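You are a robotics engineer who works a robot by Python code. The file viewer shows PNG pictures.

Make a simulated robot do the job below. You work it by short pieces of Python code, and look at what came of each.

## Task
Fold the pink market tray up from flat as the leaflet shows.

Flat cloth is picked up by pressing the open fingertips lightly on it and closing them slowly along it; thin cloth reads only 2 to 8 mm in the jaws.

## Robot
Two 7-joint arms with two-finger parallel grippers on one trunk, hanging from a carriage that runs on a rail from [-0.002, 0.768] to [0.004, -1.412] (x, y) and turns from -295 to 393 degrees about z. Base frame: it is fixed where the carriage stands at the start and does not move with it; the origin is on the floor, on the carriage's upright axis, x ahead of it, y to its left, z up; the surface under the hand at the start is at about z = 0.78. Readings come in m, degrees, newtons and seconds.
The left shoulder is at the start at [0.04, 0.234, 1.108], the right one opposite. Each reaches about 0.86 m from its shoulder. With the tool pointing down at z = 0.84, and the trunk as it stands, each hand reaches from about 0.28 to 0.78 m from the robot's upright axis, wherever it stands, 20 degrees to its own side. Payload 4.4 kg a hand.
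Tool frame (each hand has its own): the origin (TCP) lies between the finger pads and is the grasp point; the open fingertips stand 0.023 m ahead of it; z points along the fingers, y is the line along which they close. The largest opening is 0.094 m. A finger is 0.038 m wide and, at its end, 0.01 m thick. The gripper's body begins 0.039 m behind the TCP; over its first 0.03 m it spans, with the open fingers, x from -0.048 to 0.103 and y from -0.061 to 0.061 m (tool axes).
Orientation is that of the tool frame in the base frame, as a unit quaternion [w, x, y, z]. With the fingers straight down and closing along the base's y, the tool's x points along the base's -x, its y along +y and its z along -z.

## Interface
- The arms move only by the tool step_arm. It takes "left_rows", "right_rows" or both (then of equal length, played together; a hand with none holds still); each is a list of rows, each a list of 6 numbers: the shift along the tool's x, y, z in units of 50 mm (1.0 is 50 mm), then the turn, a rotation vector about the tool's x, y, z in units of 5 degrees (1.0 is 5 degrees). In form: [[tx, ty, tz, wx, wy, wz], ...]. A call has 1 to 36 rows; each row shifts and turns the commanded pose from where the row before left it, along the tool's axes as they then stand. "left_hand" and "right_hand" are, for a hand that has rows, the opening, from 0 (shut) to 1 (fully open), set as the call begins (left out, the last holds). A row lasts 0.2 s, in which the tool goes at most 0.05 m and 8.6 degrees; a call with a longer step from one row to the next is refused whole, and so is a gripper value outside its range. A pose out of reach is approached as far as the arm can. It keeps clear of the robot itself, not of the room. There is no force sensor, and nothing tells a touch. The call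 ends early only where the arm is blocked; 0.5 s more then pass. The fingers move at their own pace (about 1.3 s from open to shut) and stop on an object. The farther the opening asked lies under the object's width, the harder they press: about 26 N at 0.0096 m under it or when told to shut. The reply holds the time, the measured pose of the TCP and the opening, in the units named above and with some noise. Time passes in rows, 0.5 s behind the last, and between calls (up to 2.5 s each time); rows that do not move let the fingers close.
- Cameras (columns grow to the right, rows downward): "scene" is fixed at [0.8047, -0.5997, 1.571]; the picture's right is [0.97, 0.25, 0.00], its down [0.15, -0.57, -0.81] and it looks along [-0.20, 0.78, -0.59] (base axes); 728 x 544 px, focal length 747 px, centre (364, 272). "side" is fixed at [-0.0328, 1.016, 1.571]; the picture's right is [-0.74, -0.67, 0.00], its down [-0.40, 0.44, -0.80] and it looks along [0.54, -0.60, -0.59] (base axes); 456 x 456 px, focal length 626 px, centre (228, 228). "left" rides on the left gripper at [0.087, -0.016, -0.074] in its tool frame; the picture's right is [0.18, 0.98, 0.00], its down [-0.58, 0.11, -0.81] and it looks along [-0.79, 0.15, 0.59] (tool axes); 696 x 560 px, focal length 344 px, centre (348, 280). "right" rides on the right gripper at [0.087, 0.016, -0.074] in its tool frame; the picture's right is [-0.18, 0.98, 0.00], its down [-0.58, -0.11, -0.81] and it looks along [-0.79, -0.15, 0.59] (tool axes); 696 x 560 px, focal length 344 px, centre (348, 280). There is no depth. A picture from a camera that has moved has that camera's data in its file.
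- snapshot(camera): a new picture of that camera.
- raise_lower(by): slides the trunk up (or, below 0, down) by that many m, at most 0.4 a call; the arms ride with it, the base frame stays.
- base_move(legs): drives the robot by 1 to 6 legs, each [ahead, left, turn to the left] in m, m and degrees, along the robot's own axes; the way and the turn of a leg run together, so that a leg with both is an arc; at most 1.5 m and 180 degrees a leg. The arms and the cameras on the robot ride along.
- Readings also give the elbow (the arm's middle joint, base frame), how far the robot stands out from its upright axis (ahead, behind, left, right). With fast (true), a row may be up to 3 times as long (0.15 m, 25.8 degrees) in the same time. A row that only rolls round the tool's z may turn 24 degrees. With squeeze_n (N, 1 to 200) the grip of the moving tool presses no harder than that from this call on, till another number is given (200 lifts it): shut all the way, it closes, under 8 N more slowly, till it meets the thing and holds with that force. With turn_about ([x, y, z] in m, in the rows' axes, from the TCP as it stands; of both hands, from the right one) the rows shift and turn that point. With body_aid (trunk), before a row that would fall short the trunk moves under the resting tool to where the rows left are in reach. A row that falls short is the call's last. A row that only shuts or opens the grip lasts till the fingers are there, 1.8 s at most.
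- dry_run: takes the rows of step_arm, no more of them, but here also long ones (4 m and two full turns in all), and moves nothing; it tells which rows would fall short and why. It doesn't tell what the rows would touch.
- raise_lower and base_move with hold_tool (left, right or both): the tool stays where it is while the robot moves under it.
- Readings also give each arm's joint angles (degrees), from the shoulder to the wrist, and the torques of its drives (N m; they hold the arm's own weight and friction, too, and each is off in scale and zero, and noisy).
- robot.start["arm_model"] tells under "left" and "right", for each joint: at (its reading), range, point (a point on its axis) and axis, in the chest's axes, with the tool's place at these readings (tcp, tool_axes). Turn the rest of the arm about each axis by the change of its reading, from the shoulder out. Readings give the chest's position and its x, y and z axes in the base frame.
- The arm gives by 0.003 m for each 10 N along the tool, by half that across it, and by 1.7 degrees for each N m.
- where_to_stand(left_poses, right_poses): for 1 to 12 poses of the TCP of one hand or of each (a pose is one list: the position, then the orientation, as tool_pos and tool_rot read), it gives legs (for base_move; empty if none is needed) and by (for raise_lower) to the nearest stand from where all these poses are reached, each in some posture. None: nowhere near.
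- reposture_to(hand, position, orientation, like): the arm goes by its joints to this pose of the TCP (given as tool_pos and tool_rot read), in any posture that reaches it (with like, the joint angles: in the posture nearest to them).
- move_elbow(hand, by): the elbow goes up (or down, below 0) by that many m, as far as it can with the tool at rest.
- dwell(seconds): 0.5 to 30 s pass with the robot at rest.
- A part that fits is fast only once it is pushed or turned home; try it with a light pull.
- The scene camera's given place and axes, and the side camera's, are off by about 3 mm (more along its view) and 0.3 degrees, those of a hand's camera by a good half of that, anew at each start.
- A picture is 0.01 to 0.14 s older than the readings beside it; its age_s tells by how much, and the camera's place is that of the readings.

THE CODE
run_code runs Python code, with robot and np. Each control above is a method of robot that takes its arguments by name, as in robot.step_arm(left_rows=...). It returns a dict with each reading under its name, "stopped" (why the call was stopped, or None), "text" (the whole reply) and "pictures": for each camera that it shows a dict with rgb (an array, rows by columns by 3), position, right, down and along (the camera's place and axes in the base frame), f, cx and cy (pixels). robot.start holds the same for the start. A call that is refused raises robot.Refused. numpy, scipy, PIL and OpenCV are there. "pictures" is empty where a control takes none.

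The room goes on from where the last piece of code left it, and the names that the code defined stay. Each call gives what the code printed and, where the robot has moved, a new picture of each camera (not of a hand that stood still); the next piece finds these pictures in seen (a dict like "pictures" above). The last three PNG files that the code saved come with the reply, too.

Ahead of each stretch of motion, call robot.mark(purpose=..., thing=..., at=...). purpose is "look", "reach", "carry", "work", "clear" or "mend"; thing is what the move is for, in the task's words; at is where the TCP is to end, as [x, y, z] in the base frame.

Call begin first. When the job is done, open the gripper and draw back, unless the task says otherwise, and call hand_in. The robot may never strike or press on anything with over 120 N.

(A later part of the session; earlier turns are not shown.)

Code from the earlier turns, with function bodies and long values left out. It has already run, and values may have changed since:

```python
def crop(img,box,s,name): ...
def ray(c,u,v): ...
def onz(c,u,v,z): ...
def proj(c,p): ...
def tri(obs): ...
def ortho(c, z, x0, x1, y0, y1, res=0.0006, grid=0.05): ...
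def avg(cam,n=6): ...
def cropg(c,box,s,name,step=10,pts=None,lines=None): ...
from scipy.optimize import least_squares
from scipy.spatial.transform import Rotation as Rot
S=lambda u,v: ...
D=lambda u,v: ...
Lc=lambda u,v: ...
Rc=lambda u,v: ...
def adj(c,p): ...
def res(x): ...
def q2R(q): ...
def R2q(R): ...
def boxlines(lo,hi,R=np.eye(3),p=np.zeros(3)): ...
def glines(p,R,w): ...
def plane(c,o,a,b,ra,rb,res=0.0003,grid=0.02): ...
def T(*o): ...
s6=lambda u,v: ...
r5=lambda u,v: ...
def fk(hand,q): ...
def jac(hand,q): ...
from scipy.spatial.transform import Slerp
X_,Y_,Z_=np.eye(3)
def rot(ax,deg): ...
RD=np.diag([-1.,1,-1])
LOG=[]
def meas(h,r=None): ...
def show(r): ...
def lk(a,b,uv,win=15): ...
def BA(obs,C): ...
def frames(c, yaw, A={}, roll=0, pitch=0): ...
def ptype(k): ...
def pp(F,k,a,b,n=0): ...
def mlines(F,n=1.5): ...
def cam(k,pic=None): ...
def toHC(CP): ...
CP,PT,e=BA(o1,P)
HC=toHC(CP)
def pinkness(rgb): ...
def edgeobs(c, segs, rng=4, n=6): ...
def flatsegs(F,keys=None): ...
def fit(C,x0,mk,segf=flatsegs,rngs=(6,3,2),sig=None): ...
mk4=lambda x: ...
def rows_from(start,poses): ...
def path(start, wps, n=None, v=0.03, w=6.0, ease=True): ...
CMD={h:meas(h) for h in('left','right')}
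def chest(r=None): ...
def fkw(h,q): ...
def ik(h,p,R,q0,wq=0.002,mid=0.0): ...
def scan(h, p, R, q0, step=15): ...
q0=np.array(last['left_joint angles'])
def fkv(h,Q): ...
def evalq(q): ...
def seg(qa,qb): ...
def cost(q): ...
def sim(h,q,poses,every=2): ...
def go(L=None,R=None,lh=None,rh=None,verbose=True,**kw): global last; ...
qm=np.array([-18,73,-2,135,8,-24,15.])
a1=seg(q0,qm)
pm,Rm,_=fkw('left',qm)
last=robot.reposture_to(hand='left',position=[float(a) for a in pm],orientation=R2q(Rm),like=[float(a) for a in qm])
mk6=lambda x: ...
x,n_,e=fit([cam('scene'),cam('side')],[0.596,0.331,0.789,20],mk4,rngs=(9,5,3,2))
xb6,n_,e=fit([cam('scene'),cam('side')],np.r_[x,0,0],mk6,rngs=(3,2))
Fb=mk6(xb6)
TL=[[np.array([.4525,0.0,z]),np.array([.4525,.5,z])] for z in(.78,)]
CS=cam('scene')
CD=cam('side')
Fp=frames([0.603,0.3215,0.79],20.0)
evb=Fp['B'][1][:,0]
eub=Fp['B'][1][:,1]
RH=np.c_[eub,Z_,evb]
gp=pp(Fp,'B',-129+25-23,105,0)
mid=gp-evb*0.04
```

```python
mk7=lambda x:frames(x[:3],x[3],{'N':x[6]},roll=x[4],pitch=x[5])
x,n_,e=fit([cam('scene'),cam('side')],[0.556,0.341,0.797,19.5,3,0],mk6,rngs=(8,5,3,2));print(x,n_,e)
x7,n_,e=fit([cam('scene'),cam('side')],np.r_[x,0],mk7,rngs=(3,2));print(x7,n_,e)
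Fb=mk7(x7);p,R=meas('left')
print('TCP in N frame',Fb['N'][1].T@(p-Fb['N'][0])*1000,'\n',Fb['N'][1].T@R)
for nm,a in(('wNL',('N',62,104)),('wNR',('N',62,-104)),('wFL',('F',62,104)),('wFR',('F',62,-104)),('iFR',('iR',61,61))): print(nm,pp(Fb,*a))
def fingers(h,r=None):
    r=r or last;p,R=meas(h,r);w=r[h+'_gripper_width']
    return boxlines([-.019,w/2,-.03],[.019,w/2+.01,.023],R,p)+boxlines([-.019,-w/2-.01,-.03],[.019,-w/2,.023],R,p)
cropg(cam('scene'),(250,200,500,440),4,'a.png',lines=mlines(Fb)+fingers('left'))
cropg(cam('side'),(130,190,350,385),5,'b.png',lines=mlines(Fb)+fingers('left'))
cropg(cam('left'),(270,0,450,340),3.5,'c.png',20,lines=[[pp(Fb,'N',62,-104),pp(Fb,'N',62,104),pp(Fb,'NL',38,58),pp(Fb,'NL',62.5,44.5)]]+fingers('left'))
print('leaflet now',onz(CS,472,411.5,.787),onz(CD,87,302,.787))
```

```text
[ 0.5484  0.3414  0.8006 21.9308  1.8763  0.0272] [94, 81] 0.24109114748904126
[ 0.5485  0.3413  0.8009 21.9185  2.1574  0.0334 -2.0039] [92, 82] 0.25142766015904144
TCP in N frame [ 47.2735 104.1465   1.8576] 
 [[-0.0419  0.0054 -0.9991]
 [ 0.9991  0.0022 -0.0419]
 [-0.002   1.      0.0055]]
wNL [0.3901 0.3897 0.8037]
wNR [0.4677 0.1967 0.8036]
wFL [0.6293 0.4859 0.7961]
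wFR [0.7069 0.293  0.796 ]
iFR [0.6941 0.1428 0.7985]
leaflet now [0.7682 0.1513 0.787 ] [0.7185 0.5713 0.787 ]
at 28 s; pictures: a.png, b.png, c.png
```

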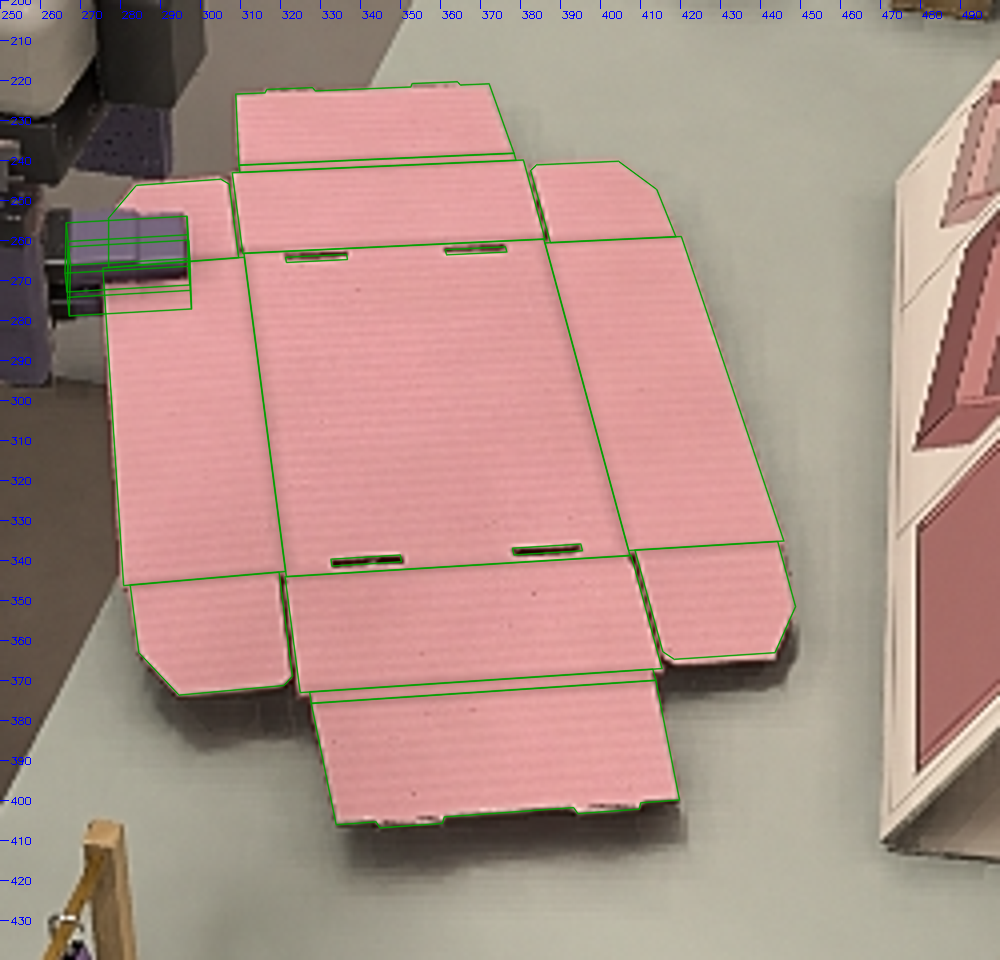

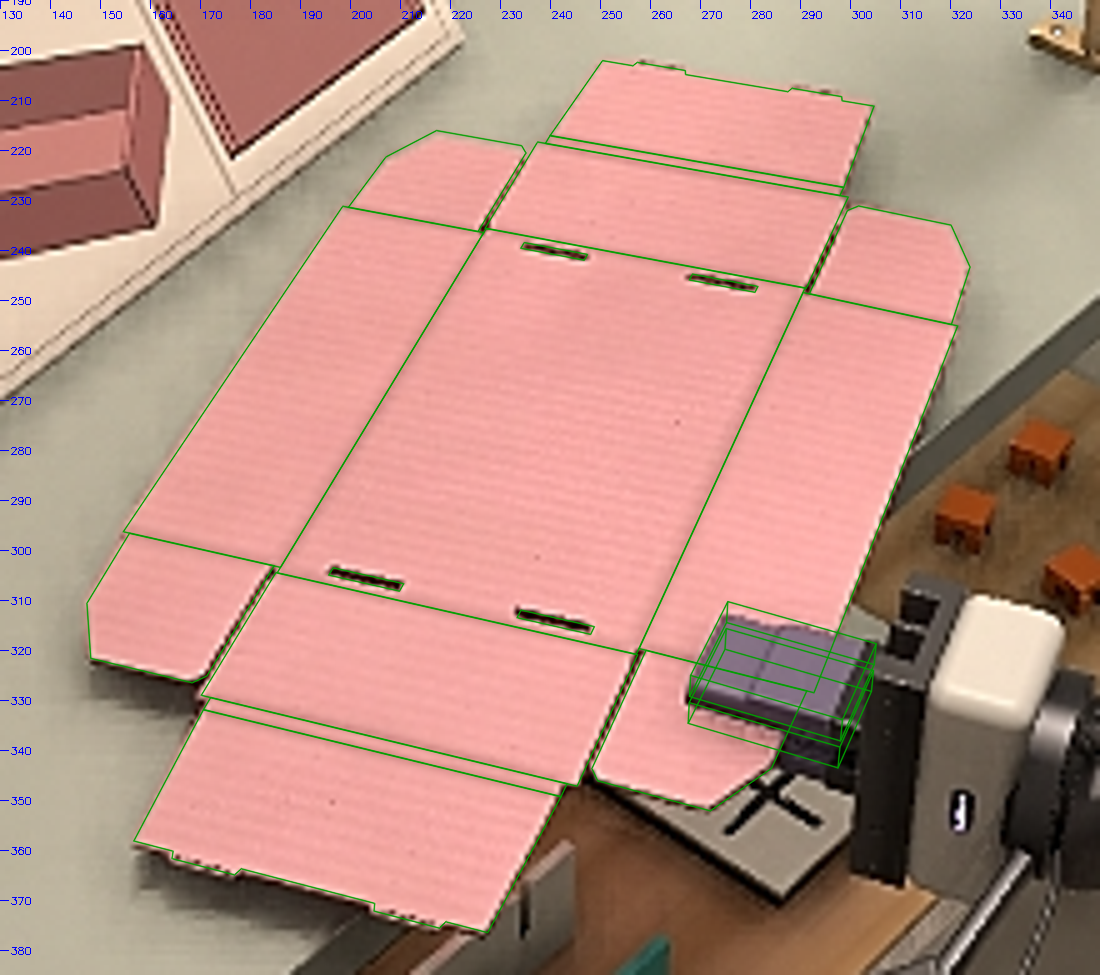

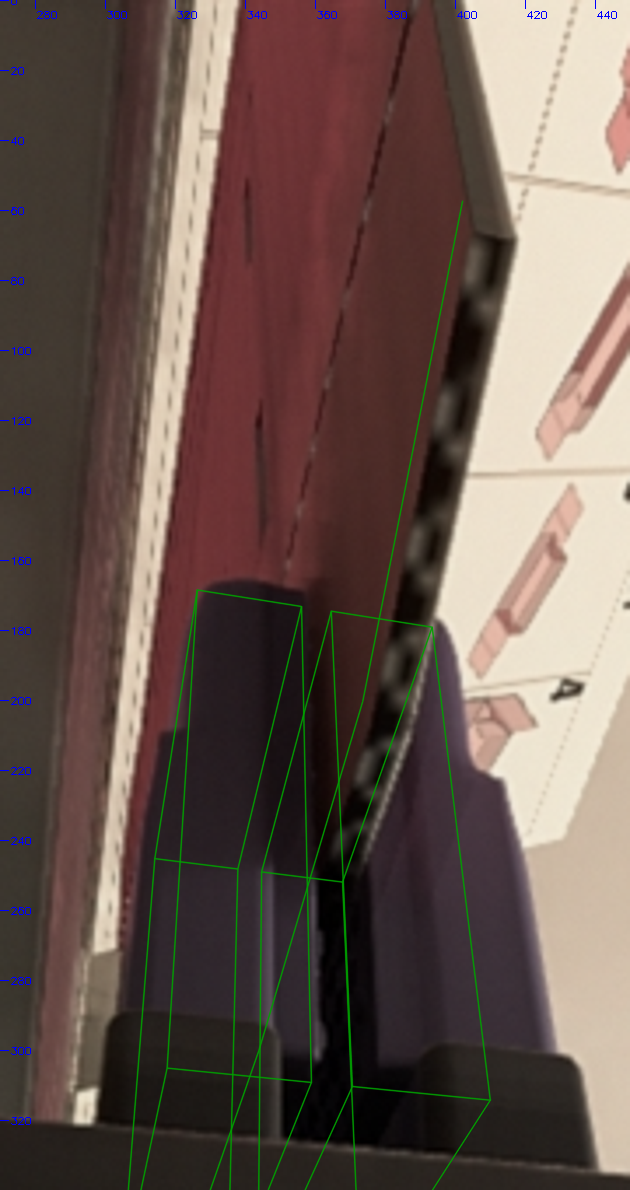

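```python
def onx(c,u,v,x):
    o,d=ray(c,u,v);return o+d*(x-o[0])/d[0]
cL=cam('left');g=cL['rgb'].astype(float)
for v in(20,100,200,260,300):
    u0=int(proj(cL,[.4525,0.4,.78])[0]);print(v,[int(a) for a in g[v,272:312,1]][::2])
cropg(cL,(260,0,340,330),3.5,'a.png',10,lines=[[np.array([.4525,0.0,z]),np.array([.4525,.5,z])] for z in(.778,.782)])
TZ=0.780
cT=np.array([0.53,0.35,TZ+.0018])
rel_p=np.array([.0473,.1041,0]);pL,RL=meas('left');dy=x7[3]
RLt=rot(Z_,-dy)@RL;yawL=np.degrees(np.arctan2(RLt[1,2],RLt[0,2]));RLt=rot(Z_,yawL)@np.c_[Y_,Z_,X_];print(yawL)
hinge=cT+[-.067,0,0];pLt=hinge+[-.0473,.1041,0]
plL=path(CMD['left'],[(pLt+[0,-.004,.012],RLt),(pLt,RLt,.005)],v=.014,w=3.5)
pH=cT+[0.008,-.045,.0015+.023]
plR=path(CMD['right'],[(np.array([.535,.24,.93]),RD),(pH+[0,0,.035],RD,.03),(pH+[0,0,.006],RD,.012)],v=.035)
print(len(plL),len(plR))
def arc(p,R,o,ax,angs): return [(o+rot(ax,a)@(p-o),rot(ax,a)@R) for a in angs]
n=max(len(plL),len(plR));padd=lambda pl,n:list(pl)+[pl[-1]]*(n-len(pl))
fold=arc(pLt,RLt,hinge,Y_,np.arange(7.5,121,7.5))
r=robot.dry_run(left_rows=rows_from(CMD['left'],padd(plL,n)+fold),right_rows=rows_from(CMD['right'],padd(plR,n+len(fold))));print(r['text'])
```

```text
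20 [60, 58, 58, 59, 58, 57, 57, 58, 57, 57, 55, 56, 54, 52, 56, 49, 38, 43, 45, 50]
100 [59, 59, 57, 58, 57, 58, 58, 58, 58, 57, 55, 61, 52, 58, 53, 59, 58, 68, 70, 78]
200 [60, 59, 59, 59, 59, 58, 58, 69, 54, 71, 67, 73, 72, 70, 50, 65, 198, 207, 151, 191]
260 [54, 54, 53, 52, 48, 67, 58, 78, 70, 76, 83, 78, 77, 210, 206, 211, 94, 65, 45, 28]
300 [57, 57, 55, 70, 59, 71, 71, 84, 91, 98, 110, 83, 88, 89, 26, 20, 20, 25, 28, 29]
-2.400322177275014
11 15
every row is in reach
at 28 s; pictures: scene, side, a.png
```

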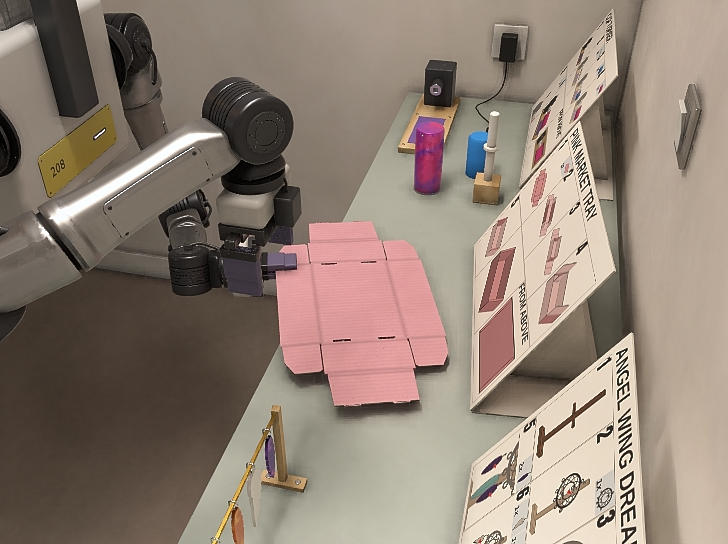

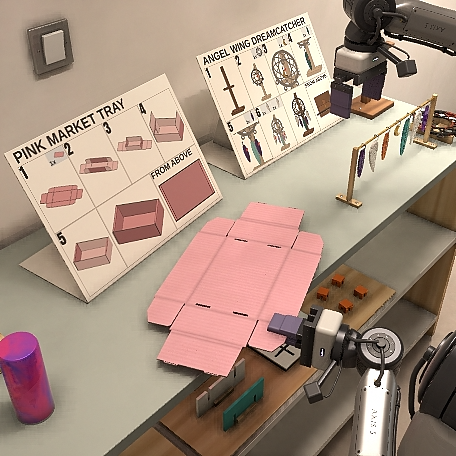

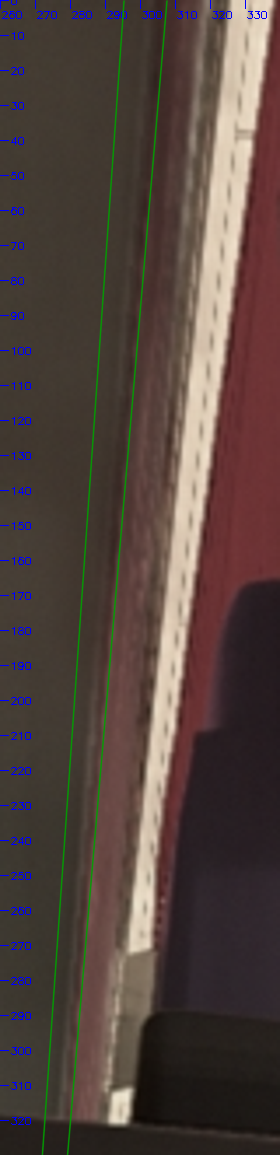

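```python
def sync(h,k=0.7):
    p,R=meas(h);p0,R0=CMD[h];e=Rot.from_matrix(R@R0.T).as_rotvec()
    CMD[h]=(p0+k*(p-p0),Rot.from_rotvec(k*e).as_matrix()@R0)
sync('left',0.7)
plL=path(CMD['left'],[(pLt+[0,-.004,.012],RLt),(pLt,RLt,.005)],v=.014,w=3.5)
robot.mark(purpose='carry',thing='pink market tray blank, square with the table edge',at=[float(a) for a in pLt])
go(L=plL,R=plR)
```

```text
t 31.6 stopped None
left [0.4151 0.4543 0.7821] err mm [-0.6  0.2  0.3] rot err [0.  0.  0.1] w 0.0029 q [6.0, 30.4, -57.1, 120.0, -64.9, -60.5, -7.5] elbow [0.0932, 0.7511, 0.7746]
    tau [3.92, 3.36, 5.65, 7.56, -0.4, 0.31, -0.17]
right [0.539  0.3058 0.8116] err mm [ 1.   0.8 -0.7] rot err [-0.1  0.   0.1] w 0.0939 q [77.6, 18.8, -93.6, 86.4, -101.4, 81.9, -111.6] elbow [0.3937, 0.0178, 1.0262]
    tau [21.26, 0.43, 7.89, 3.35, -0.11, -0.06, 0.0]
TEXT ["left joints allow a turn about the tool's z of: [210.0, -230.0]", "right joints allow a turn about the tool's z of: [300.0, -60.0]"]
at 32 s; pictures: scene, right, left, side
```

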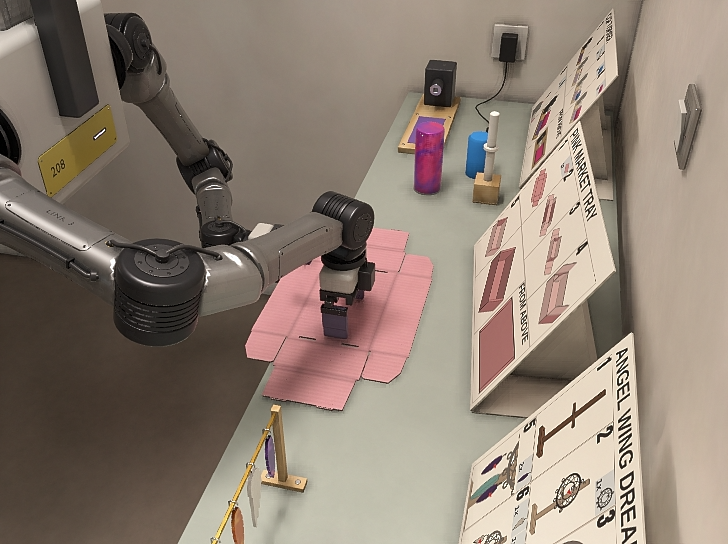

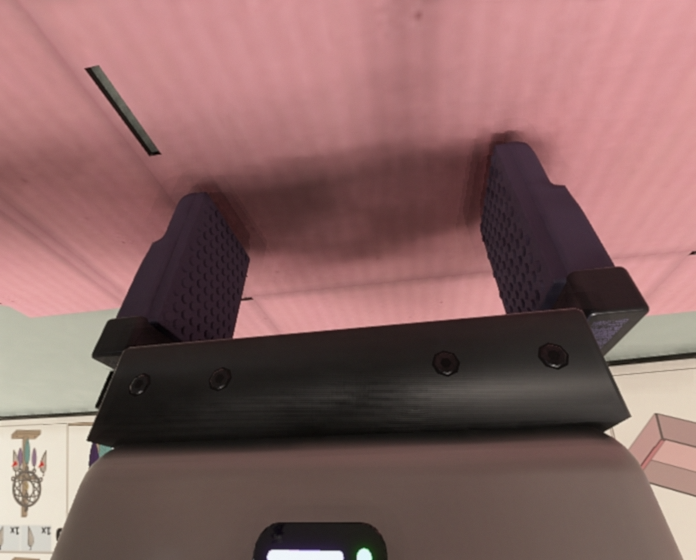

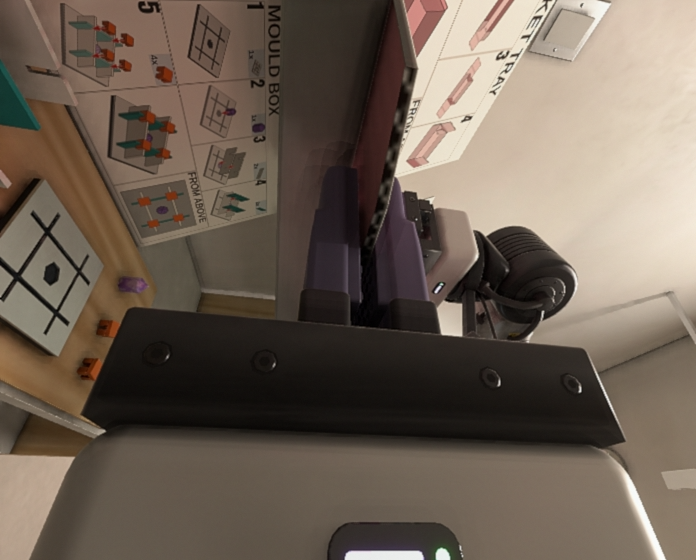

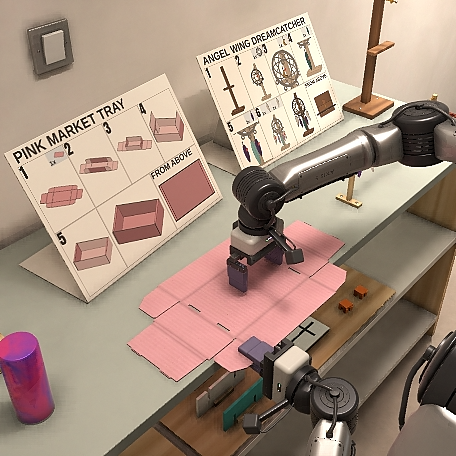

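```python
x,n_,e=fit([cam('scene'),cam('side')],[0.53,0.35,0.781,0],mk4,rngs=(4,3,2));print(x,n_,e);xflat=x
print('slot by right cam',onz(cam('right'),92,67,.783),onz(cam('right'),154,154,.783),'model',pp(mk4(x),'B',-49,-101),pp(mk4(x),'B',-22,-101))
tau0=np.array(last['right_joint torques'])
tH=CMD['right'][0].copy();tH[2]=0.801
robot.mark(purpose='work',thing='hold the floor of the pink market tray down',at=[float(a) for a in tH])
go(R=path(CMD['right'],[(tH,RD)],n=4))
def wrench(h,r,tau0):
    J=jac(h,r[h+'_joint angles']);d=np.array(r[h+'_joint torques'])-tau0
    return np.linalg.lstsq(J[:3].T,d,rcond=None)[0]
print('force by right',wrench('right',last,tau0))
```

```text
[ 0.5282  0.3491  0.7825 -0.0238] [81, 71] 0.17892653447710608
slot by right cam [0.4841 0.2436 0.783 ] [0.5118 0.2435 0.783 ] model [0.4792 0.2481 0.7825] [0.5062 0.2481 0.7825]
t 32.6 stopped None
left [0.4151 0.4543 0.782 ] err mm [-0.6  0.2  0.2] rot err [0.  0.  0.1] w 0.0029 q [6.0, 30.4, -57.1, 120.0, -64.9, -60.5, -7.5] elbow [0.0911, 0.7428, 0.7747]
    tau [3.71, 3.58, 5.11, 7.55, -0.44, 0.47, -0.09]
right [0.539  0.3059 0.8057] err mm [1.  0.9 4.7] rot err [0.  0.  0.1] w 0.0936 q [77.0, 18.7, -93.9, 86.2, -101.8, 81.3, -111.6] elbow [0.3928, 0.0161, 1.0219]
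    tau [15.95, -0.06, 4.9, 1.53, -0.46, -0.46, -0.06]
TEXT ["right joints allow a turn about the tool's z of: [300.0, -60.0]"]
force by right [  4.7784   3.4224 -13.2003]
at 33 s; pictures: scene, right, side
```

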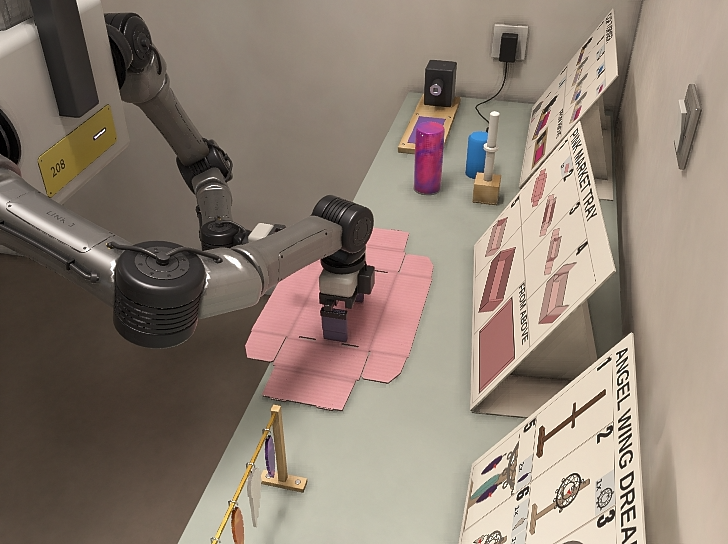

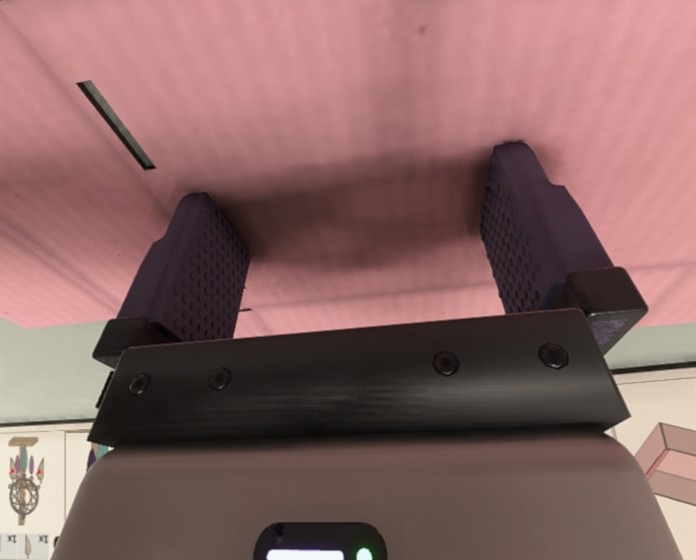

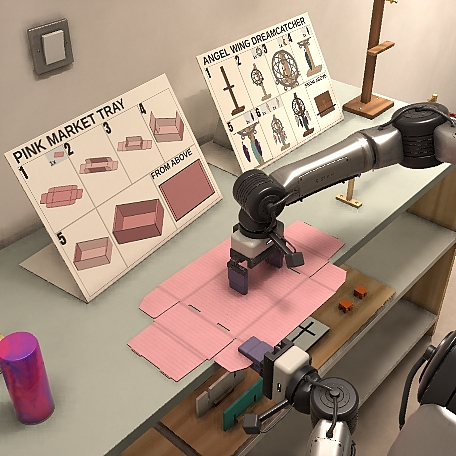

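```python
Fb=mk4([xflat[0],xflat[1],0.7815,xflat[3]])
cropg(cam('scene'),(290,290,380,360),10,'a.png',lines=mlines(Fb)+fingers('right'))
cropg(cam('side'),(205,245,300,375),8,'b.png',lines=mlines(Fb)+fingers('right')+fingers('left'))
cropg(cam('right'),(0,50,696,350),2,'c.png',20,lines=mlines(Fb)[:1]+mlines(Fb)[-4:]+fingers('right'))
print(HC)
```

```text
{'left': array([-0.0001, -0.0008,  0.0004,  0.0023,  0.0002,  0.0001]), 'right': array([ 0.0001,  0.0009,  0.0002, -0.001 ,  0.0005, -0.001 ])}
at 33 s; pictures: a.png, b.png, c.png
```

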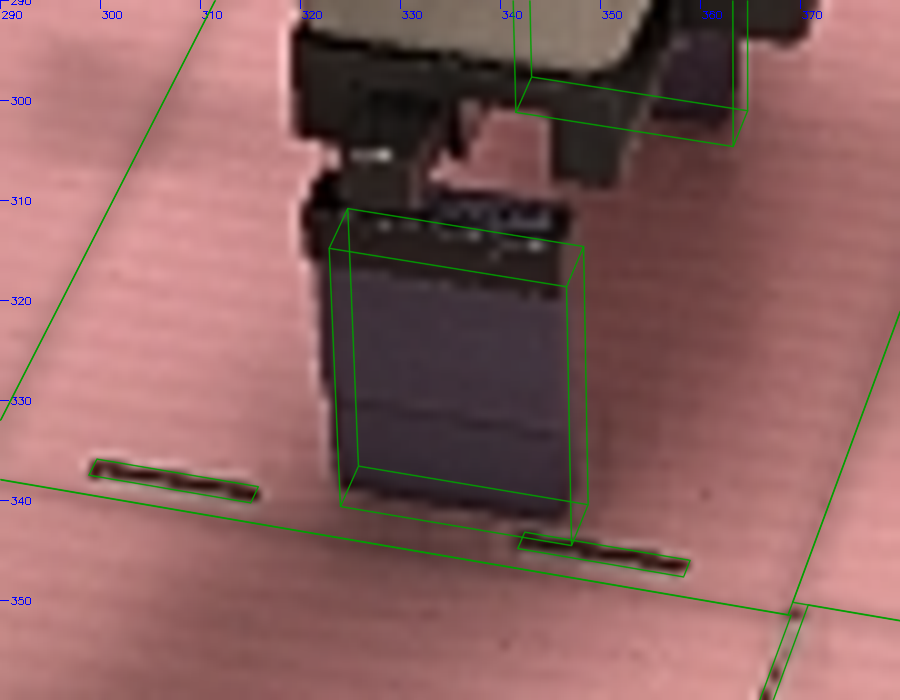

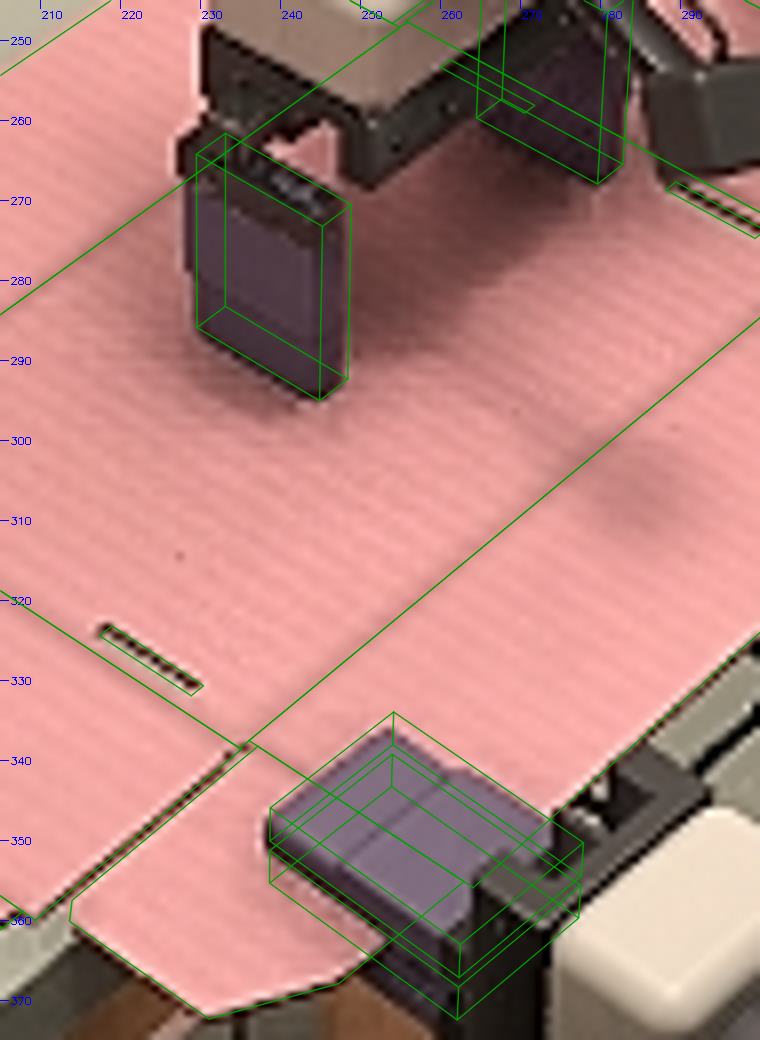

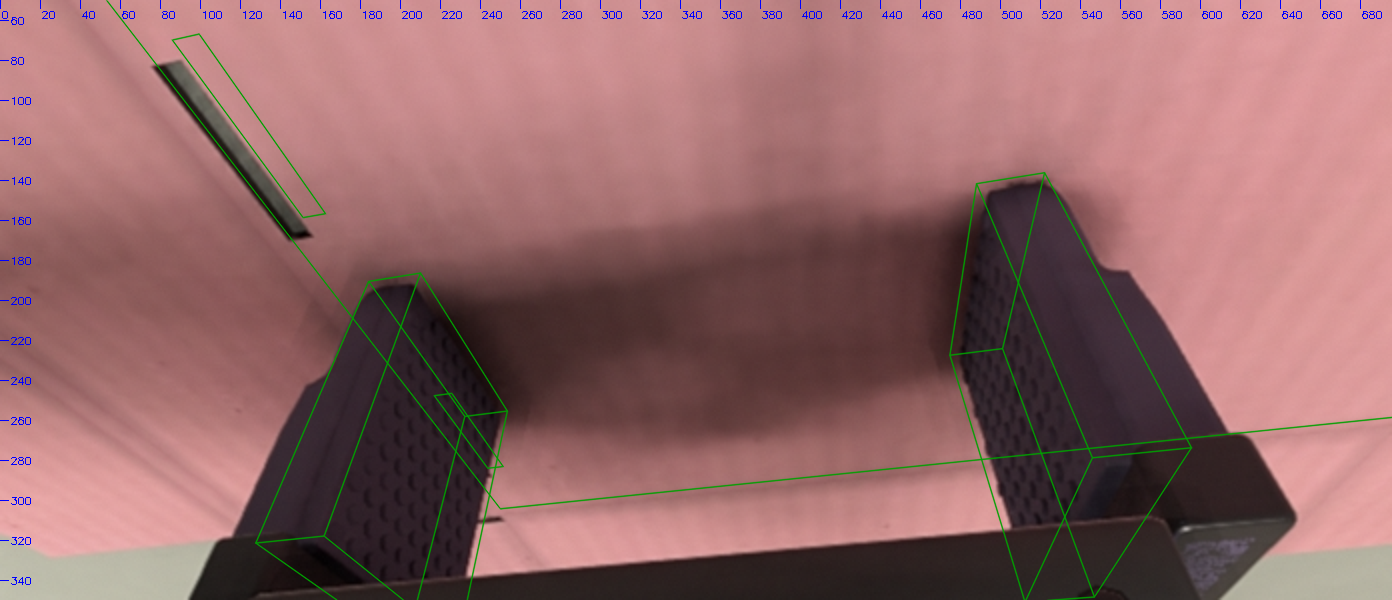

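```python
for i in(0,1): CP[i,:3]+=[.0022,-.0032,0]
sync('left',.5)
hinge=np.array([0.4632,0.35,0.7817]);pL0,RL0=CMD['left']
angs=[3,9,16,24,32,40,48,56,64,72,80,88,96,103,108,111,112]
fold=arc(pL0,RL0,hinge,Y_,angs)
robot.mark(purpose='work',thing='fold the near long wall up',at=[float(a) for a in fold[-1][0]])
r1=go(L=fold)
tau1=np.array(last['left_joint torques'])
if last['stopped'] is None:
    r2=go(L=[CMD['left']],lh=0.62)
    J=jac('left',r2['left_joint angles']);print('dtau',tau1-np.array(r2['left_joint torques']))
```

```text
t 36.4 stopped None
left [0.4825 0.4537 0.8263] err mm [ 1.2 -0.5  0.4] rot err [-0.3 -0.1  0.3] w 0.0029 q [53.4, 23.9, -57.0, 92.2, 77.5, -114.3, -28.1] elbow [0.333, 0.7045, 0.9117]
    tau [16.95, 1.04, 8.96, 4.79, 0.42, 0.07, 0.01]
right [0.5399 0.305  0.806 ] err mm [1.9 0.  5. ] rot err [ 0.  -0.1 -0.3] w 0.094 q [77.0, 18.7, -93.8, 86.1, -101.9, 81.3, -111.4] elbow [0.3937, 0.0187, 1.0218]
    tau [16.57, -0.37, 4.91, 2.32, 0.03, -0.09, -0.02]
TEXT ["left joints allow a turn about the tool's z of: [140.0, -200.0]"]
t 37.8 stopped None
left [0.4823 0.4542 0.8252] err mm [ 1.   0.  -0.7] rot err [-0.1 -0.3  0.3] w 0.0581 q [53.3, 23.7, -57.1, 92.1, 77.2, -114.3, -28.0] elbow [0.3328, 0.7055, 0.9096]
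    tau [18.67, 1.34, 9.83, 4.97, 0.19, 0.08, -0.09]
right [0.5399 0.305  0.806 ] err mm [1.9 0.  5. ] rot err [ 0.  -0.1 -0.3] w 0.094 q [77.0, 18.7, -93.8, 86.0, -101.9, 81.2, -111.4] elbow [0.3937, 0.0187, 1.0218]
    tau [16.3, 0.09, 4.46, 2.93, 0.1, 0.01, -0.14]
TEXT ["left joints allow a turn about the tool's z of: [140.0, -200.0]"]
dtau [-1.72 -0.3  -0.87 -0.18  0.23 -0.01  0.1 ]
at 38 s; pictures: scene, left, side
```

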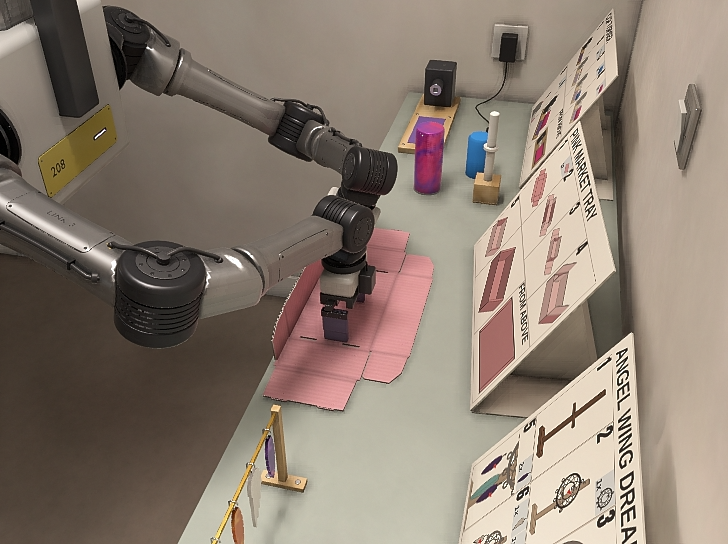

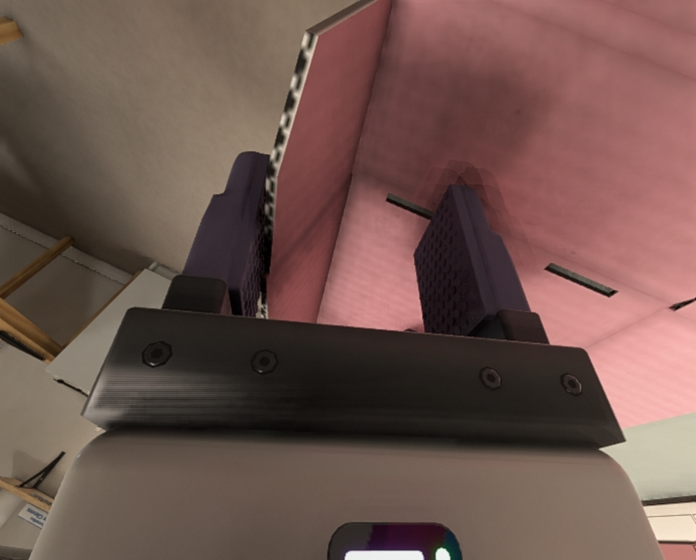

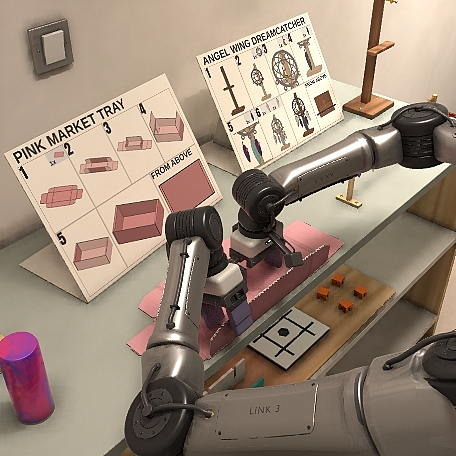

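```python
def fitpts(O,x0,mk,sig=None):
    # O: (camera, u, v, panel, a, b, n)
    def res(x):
        F=mk(x);r=np.concatenate([proj(c,pp(F,k,a,b,n))-[u,v] for c,u,v,k,a,b,n in O])
        return r if sig is None else np.r_[r,(x-np.array(x0))/np.array(sig)]
    s=least_squares(res,x0,x_scale='jac');return s.x,np.round(s.fun,1)
cL=cam('left')
O=[(cL,311,35,'NL',38,58,0),(cL,389,196.5,'B',-49,101,1.5),(cL,548,265.5,'B',22,101,1.5),(cL,613,292.5,'B',49,101,1.5),(cL,671,307,'B',68.5,104.5,1.5)]
x,e=fitpts(O,[.5307,.3456,0,86],lambda x:frames([x[0],x[1],.7815],x[2],{'N':x[3]}));print(x,e)
Fb=frames([x[0],x[1],.7815],x[2],{'N':x[3]})
cropg(cL,(150,0,696,350),2.4,'a.png',20,lines=mlines(Fb)[:4]+mlines(Fb)[-4:]+fingers('left'))
cropg(cam('scene'),(250,220,450,420),5,'b.png',lines=mlines(Fb))
cropg(cam('side'),(120,200,350,385),5,'c.png',lines=mlines(Fb))
```

```text
[  0.5126   0.3599 -12.7265  76.7669] [-10.8  12.   21.8 -37.   12.7  -3.7   0.1   5.  -11.9  12.3]
at 38 s; pictures: a.png, b.png, c.png
```

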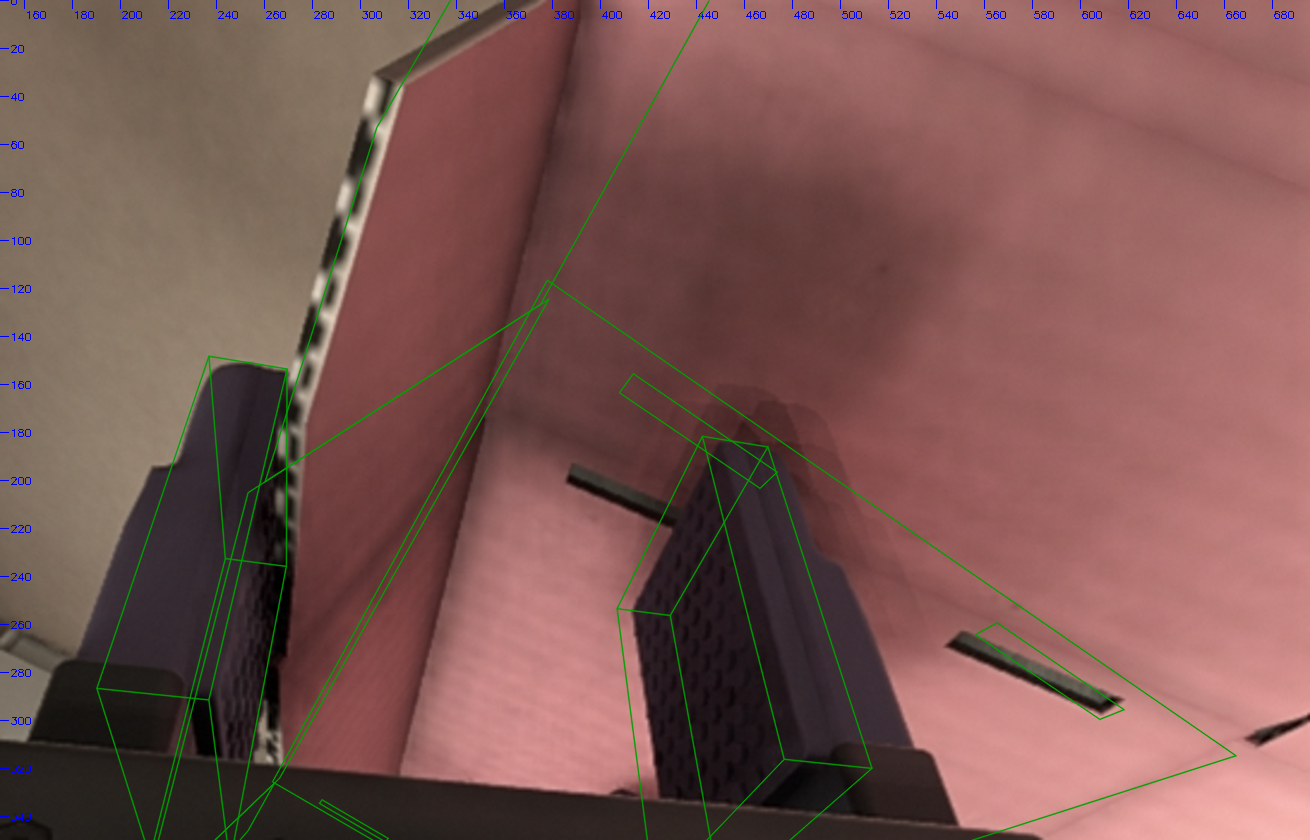

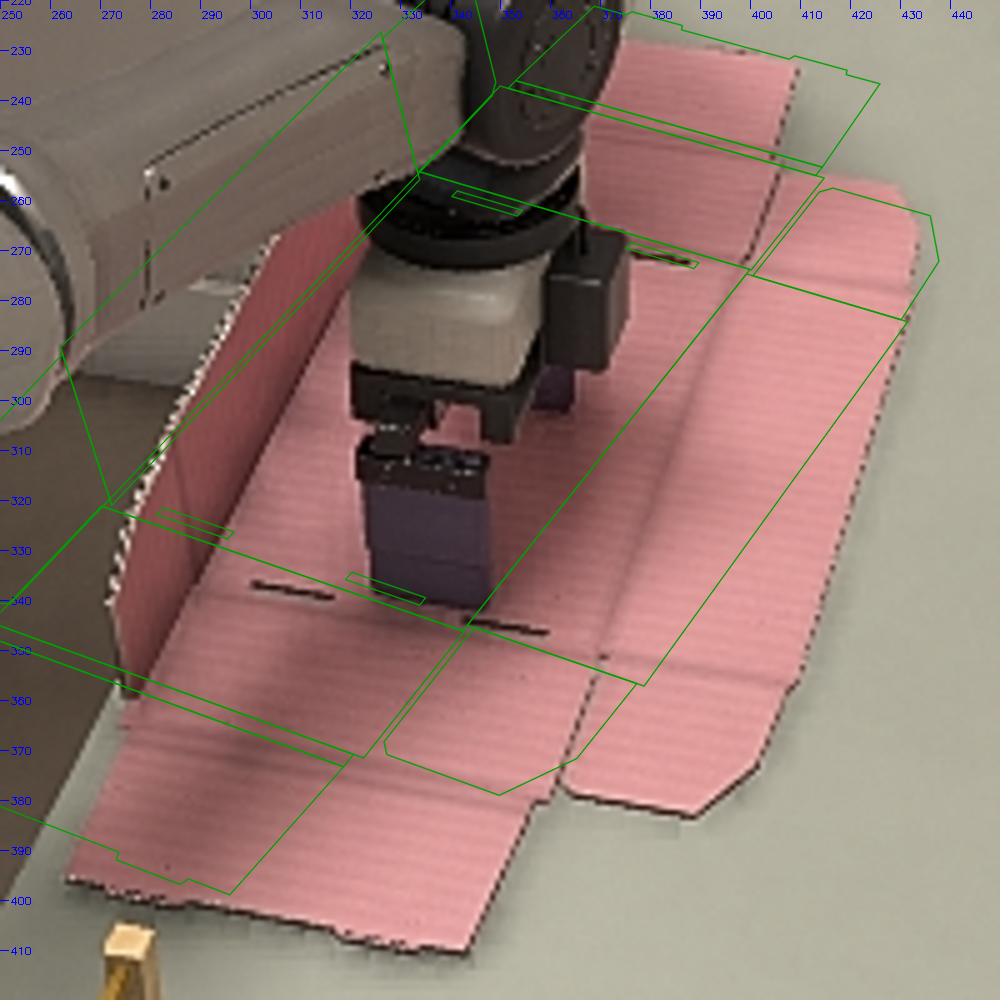

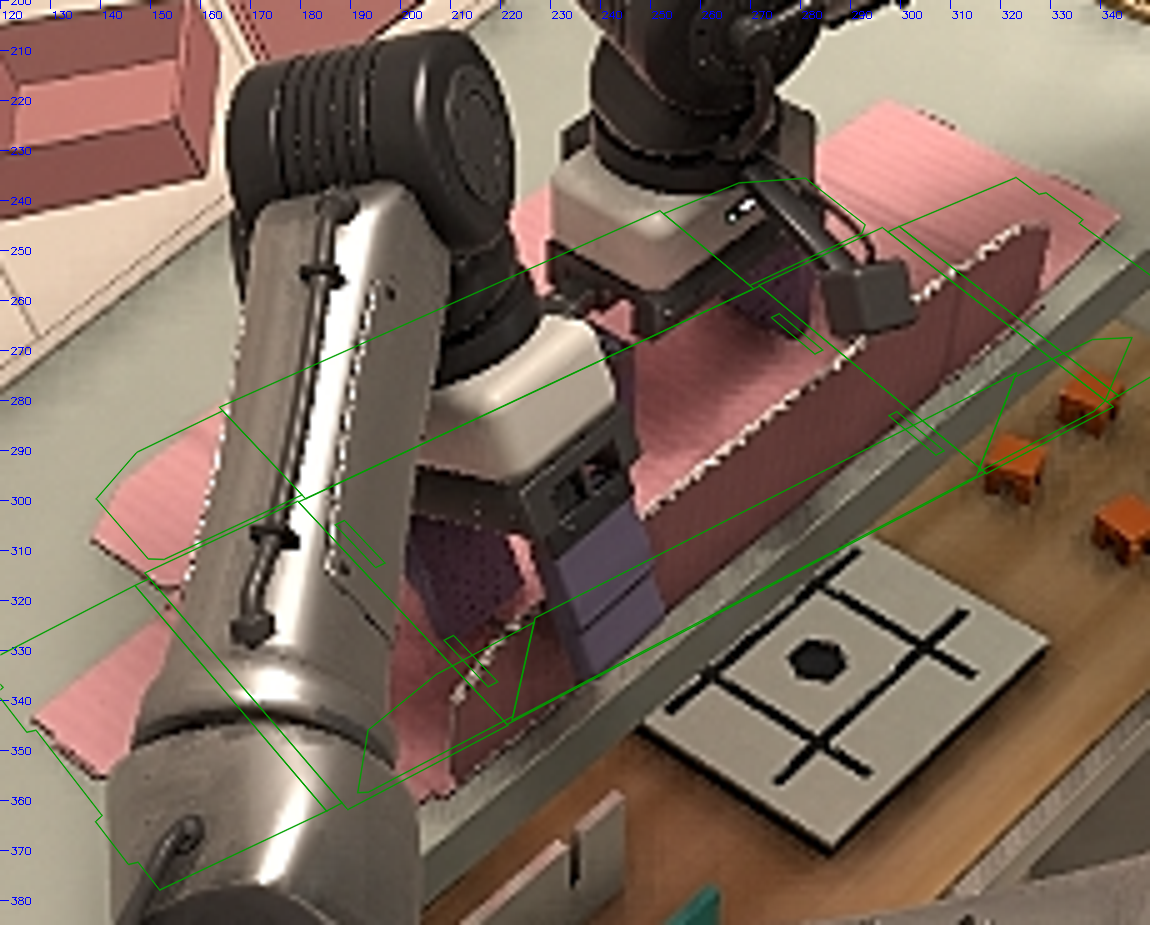

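```python
Fb=frames([.5307,.3456,.7815],0,{'N':86})
for o in O: print(o[1:3],proj(cL,pp(Fb,*o[3:])))
cropg(cL,(150,0,696,350),2.4,'a.png',20,lines=mlines(Fb)+fingers('left'))
cropg(cam('scene'),(250,220,450,420),5,'b.png',lines=mlines(Fb))
cropg(cam('side'),(120,200,350,385),5,'c.png',lines=mlines(Fb))
```

```text
(311, 35) [264.9883 173.6835]
(389, 196.5) [380.9469 199.2164]
(548, 265.5) [540.3745 268.2317]
(613, 292.5) [603.8943 295.7291]
(671, 307) [658.9393 311.8975]
at 38 s; pictures: a.png, b.png, c.png
```

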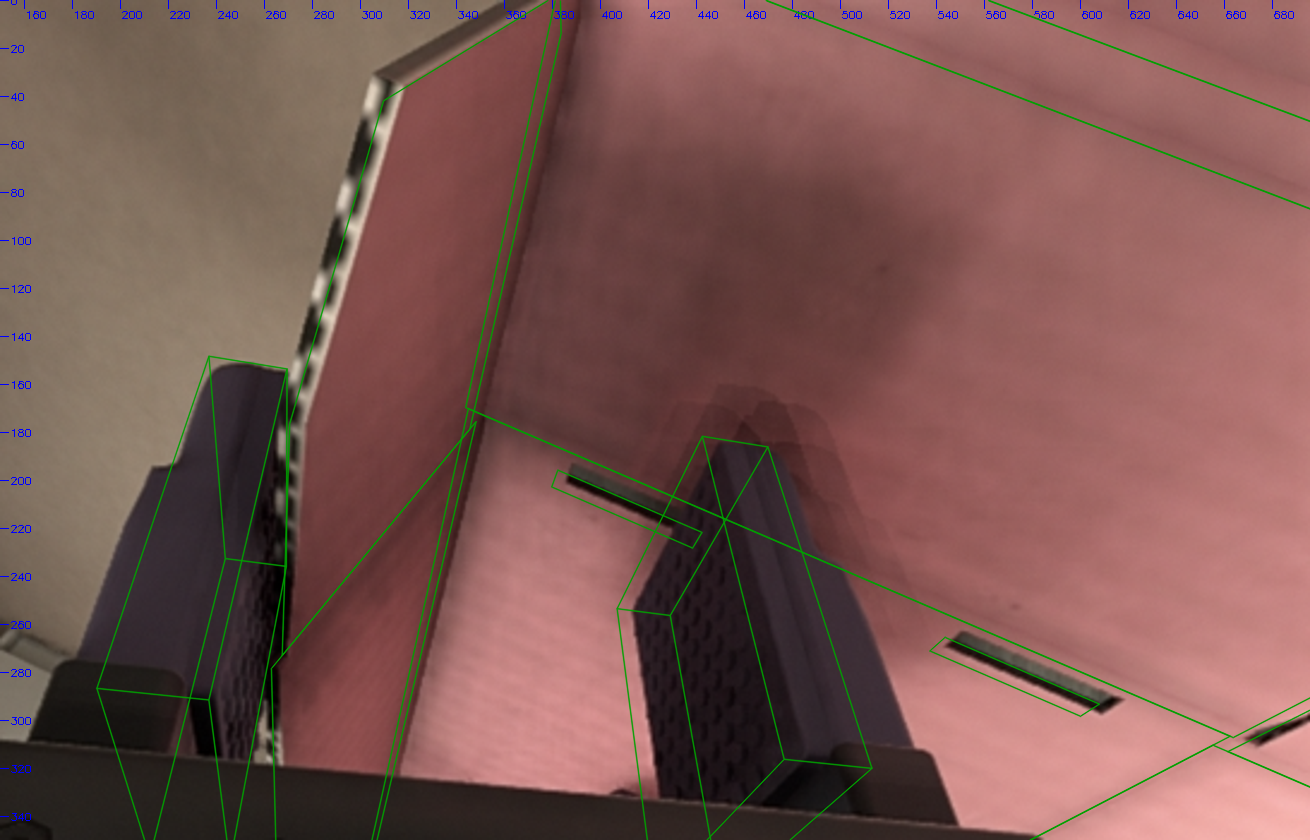

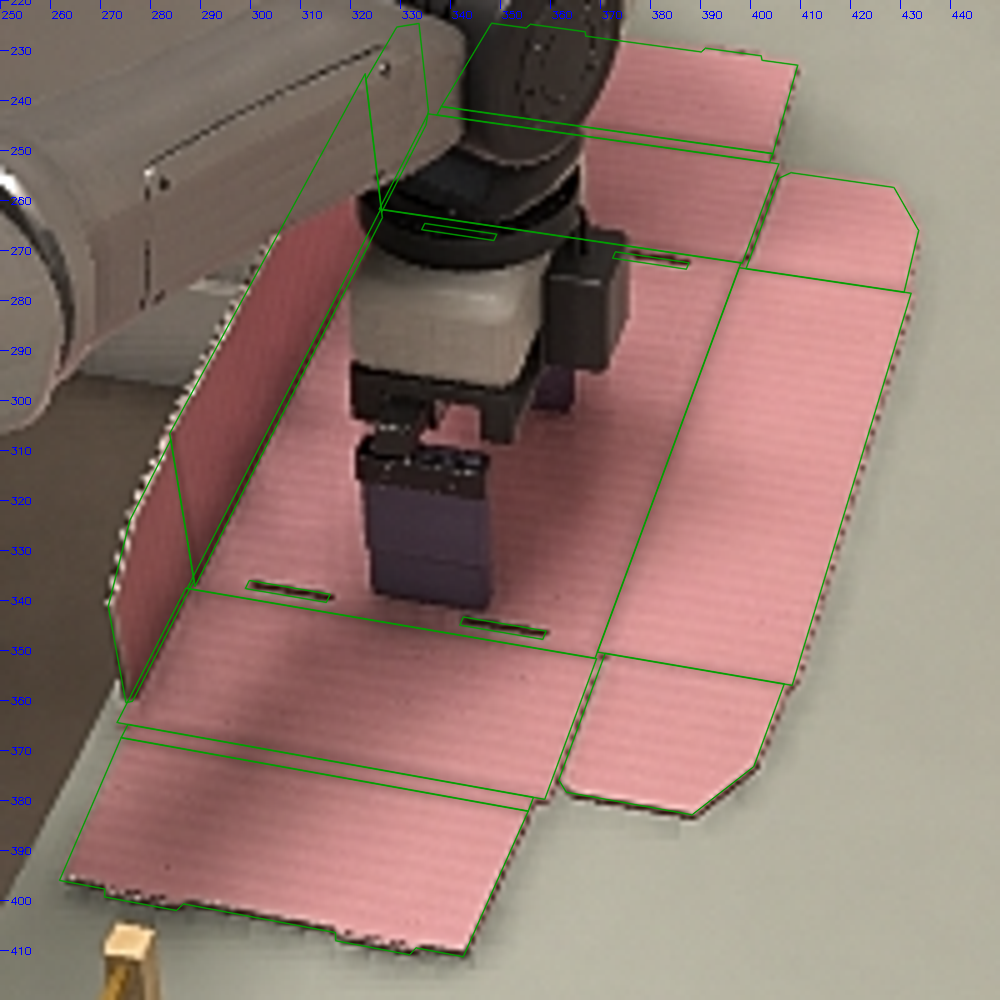

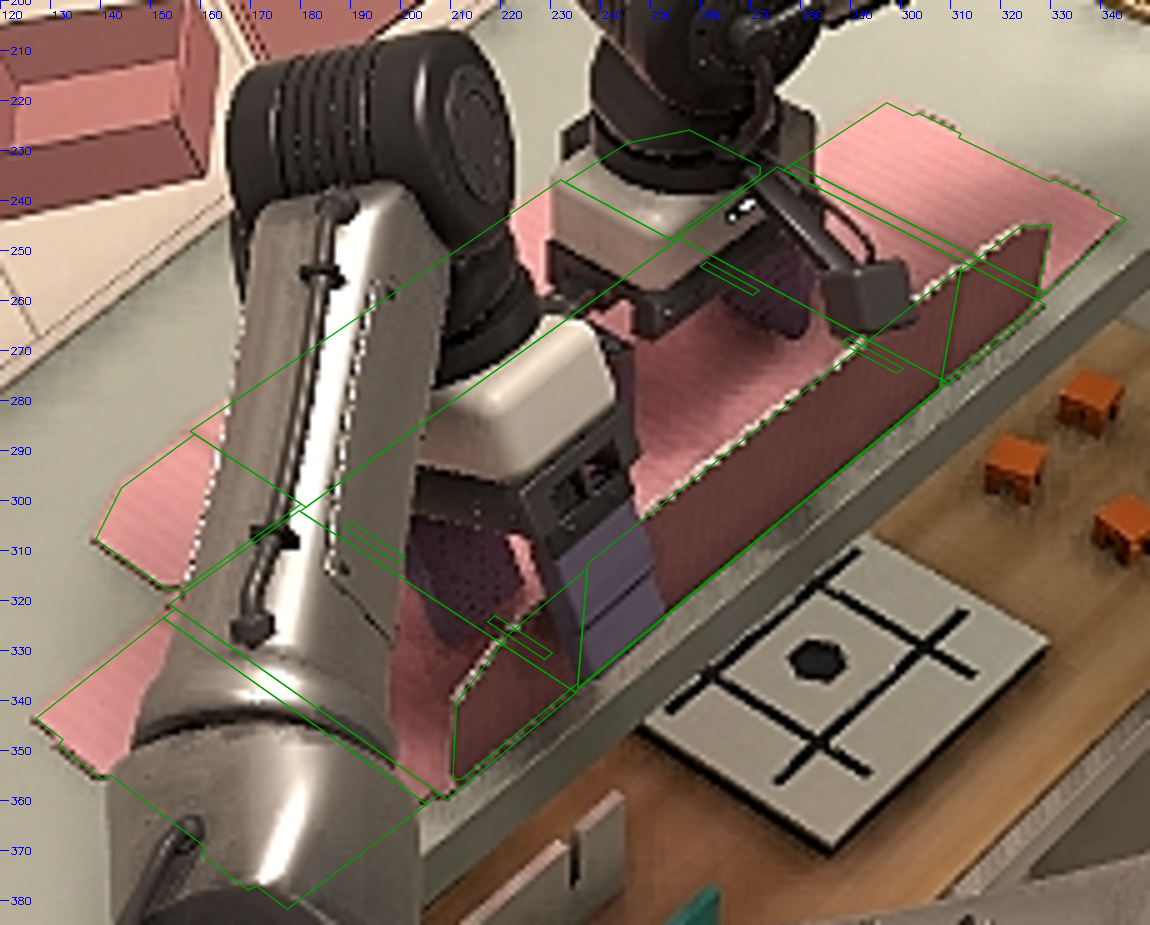

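```python
RV=np.c_[Y_,X_,-Z_]
sync('left',.5)
tgt=np.array([0.470,0.450,0.7815+.040+.023])
robot.mark(purpose='clear',thing='near long wall',at=[float(a) for a in tgt])
go(L=path(CMD['left'],[(tgt,RV)],n=5),lh=1.0)
```

```text
t 40.0 stopped None
left [0.4696 0.4507 0.8452] err mm [-0.4  0.7  0.7] rot err [ 0.1  0.2 -0.2] w 0.094 q [61.4, 31.2, -70.3, 109.0, 68.3, -101.2, -18.4] elbow [0.3415, 0.7438, 0.9553]
    tau [16.12, 1.56, 10.01, 3.83, -0.06, 0.22, -0.13]
right [0.5399 0.305  0.806 ] err mm [1.9 0.  5. ] rot err [ 0.  -0.1 -0.2] w 0.094 q [77.1, 18.7, -93.8, 86.1, -101.8, 81.3, -111.4] elbow [0.3937, 0.0187, 1.0218]
    tau [15.96, 0.13, 4.69, 2.85, 0.06, -0.11, -0.12]
TEXT ["left joints allow a turn about the tool's z of: [160.0, -190.0]"]
at 40 s; pictures: scene, left, side
```

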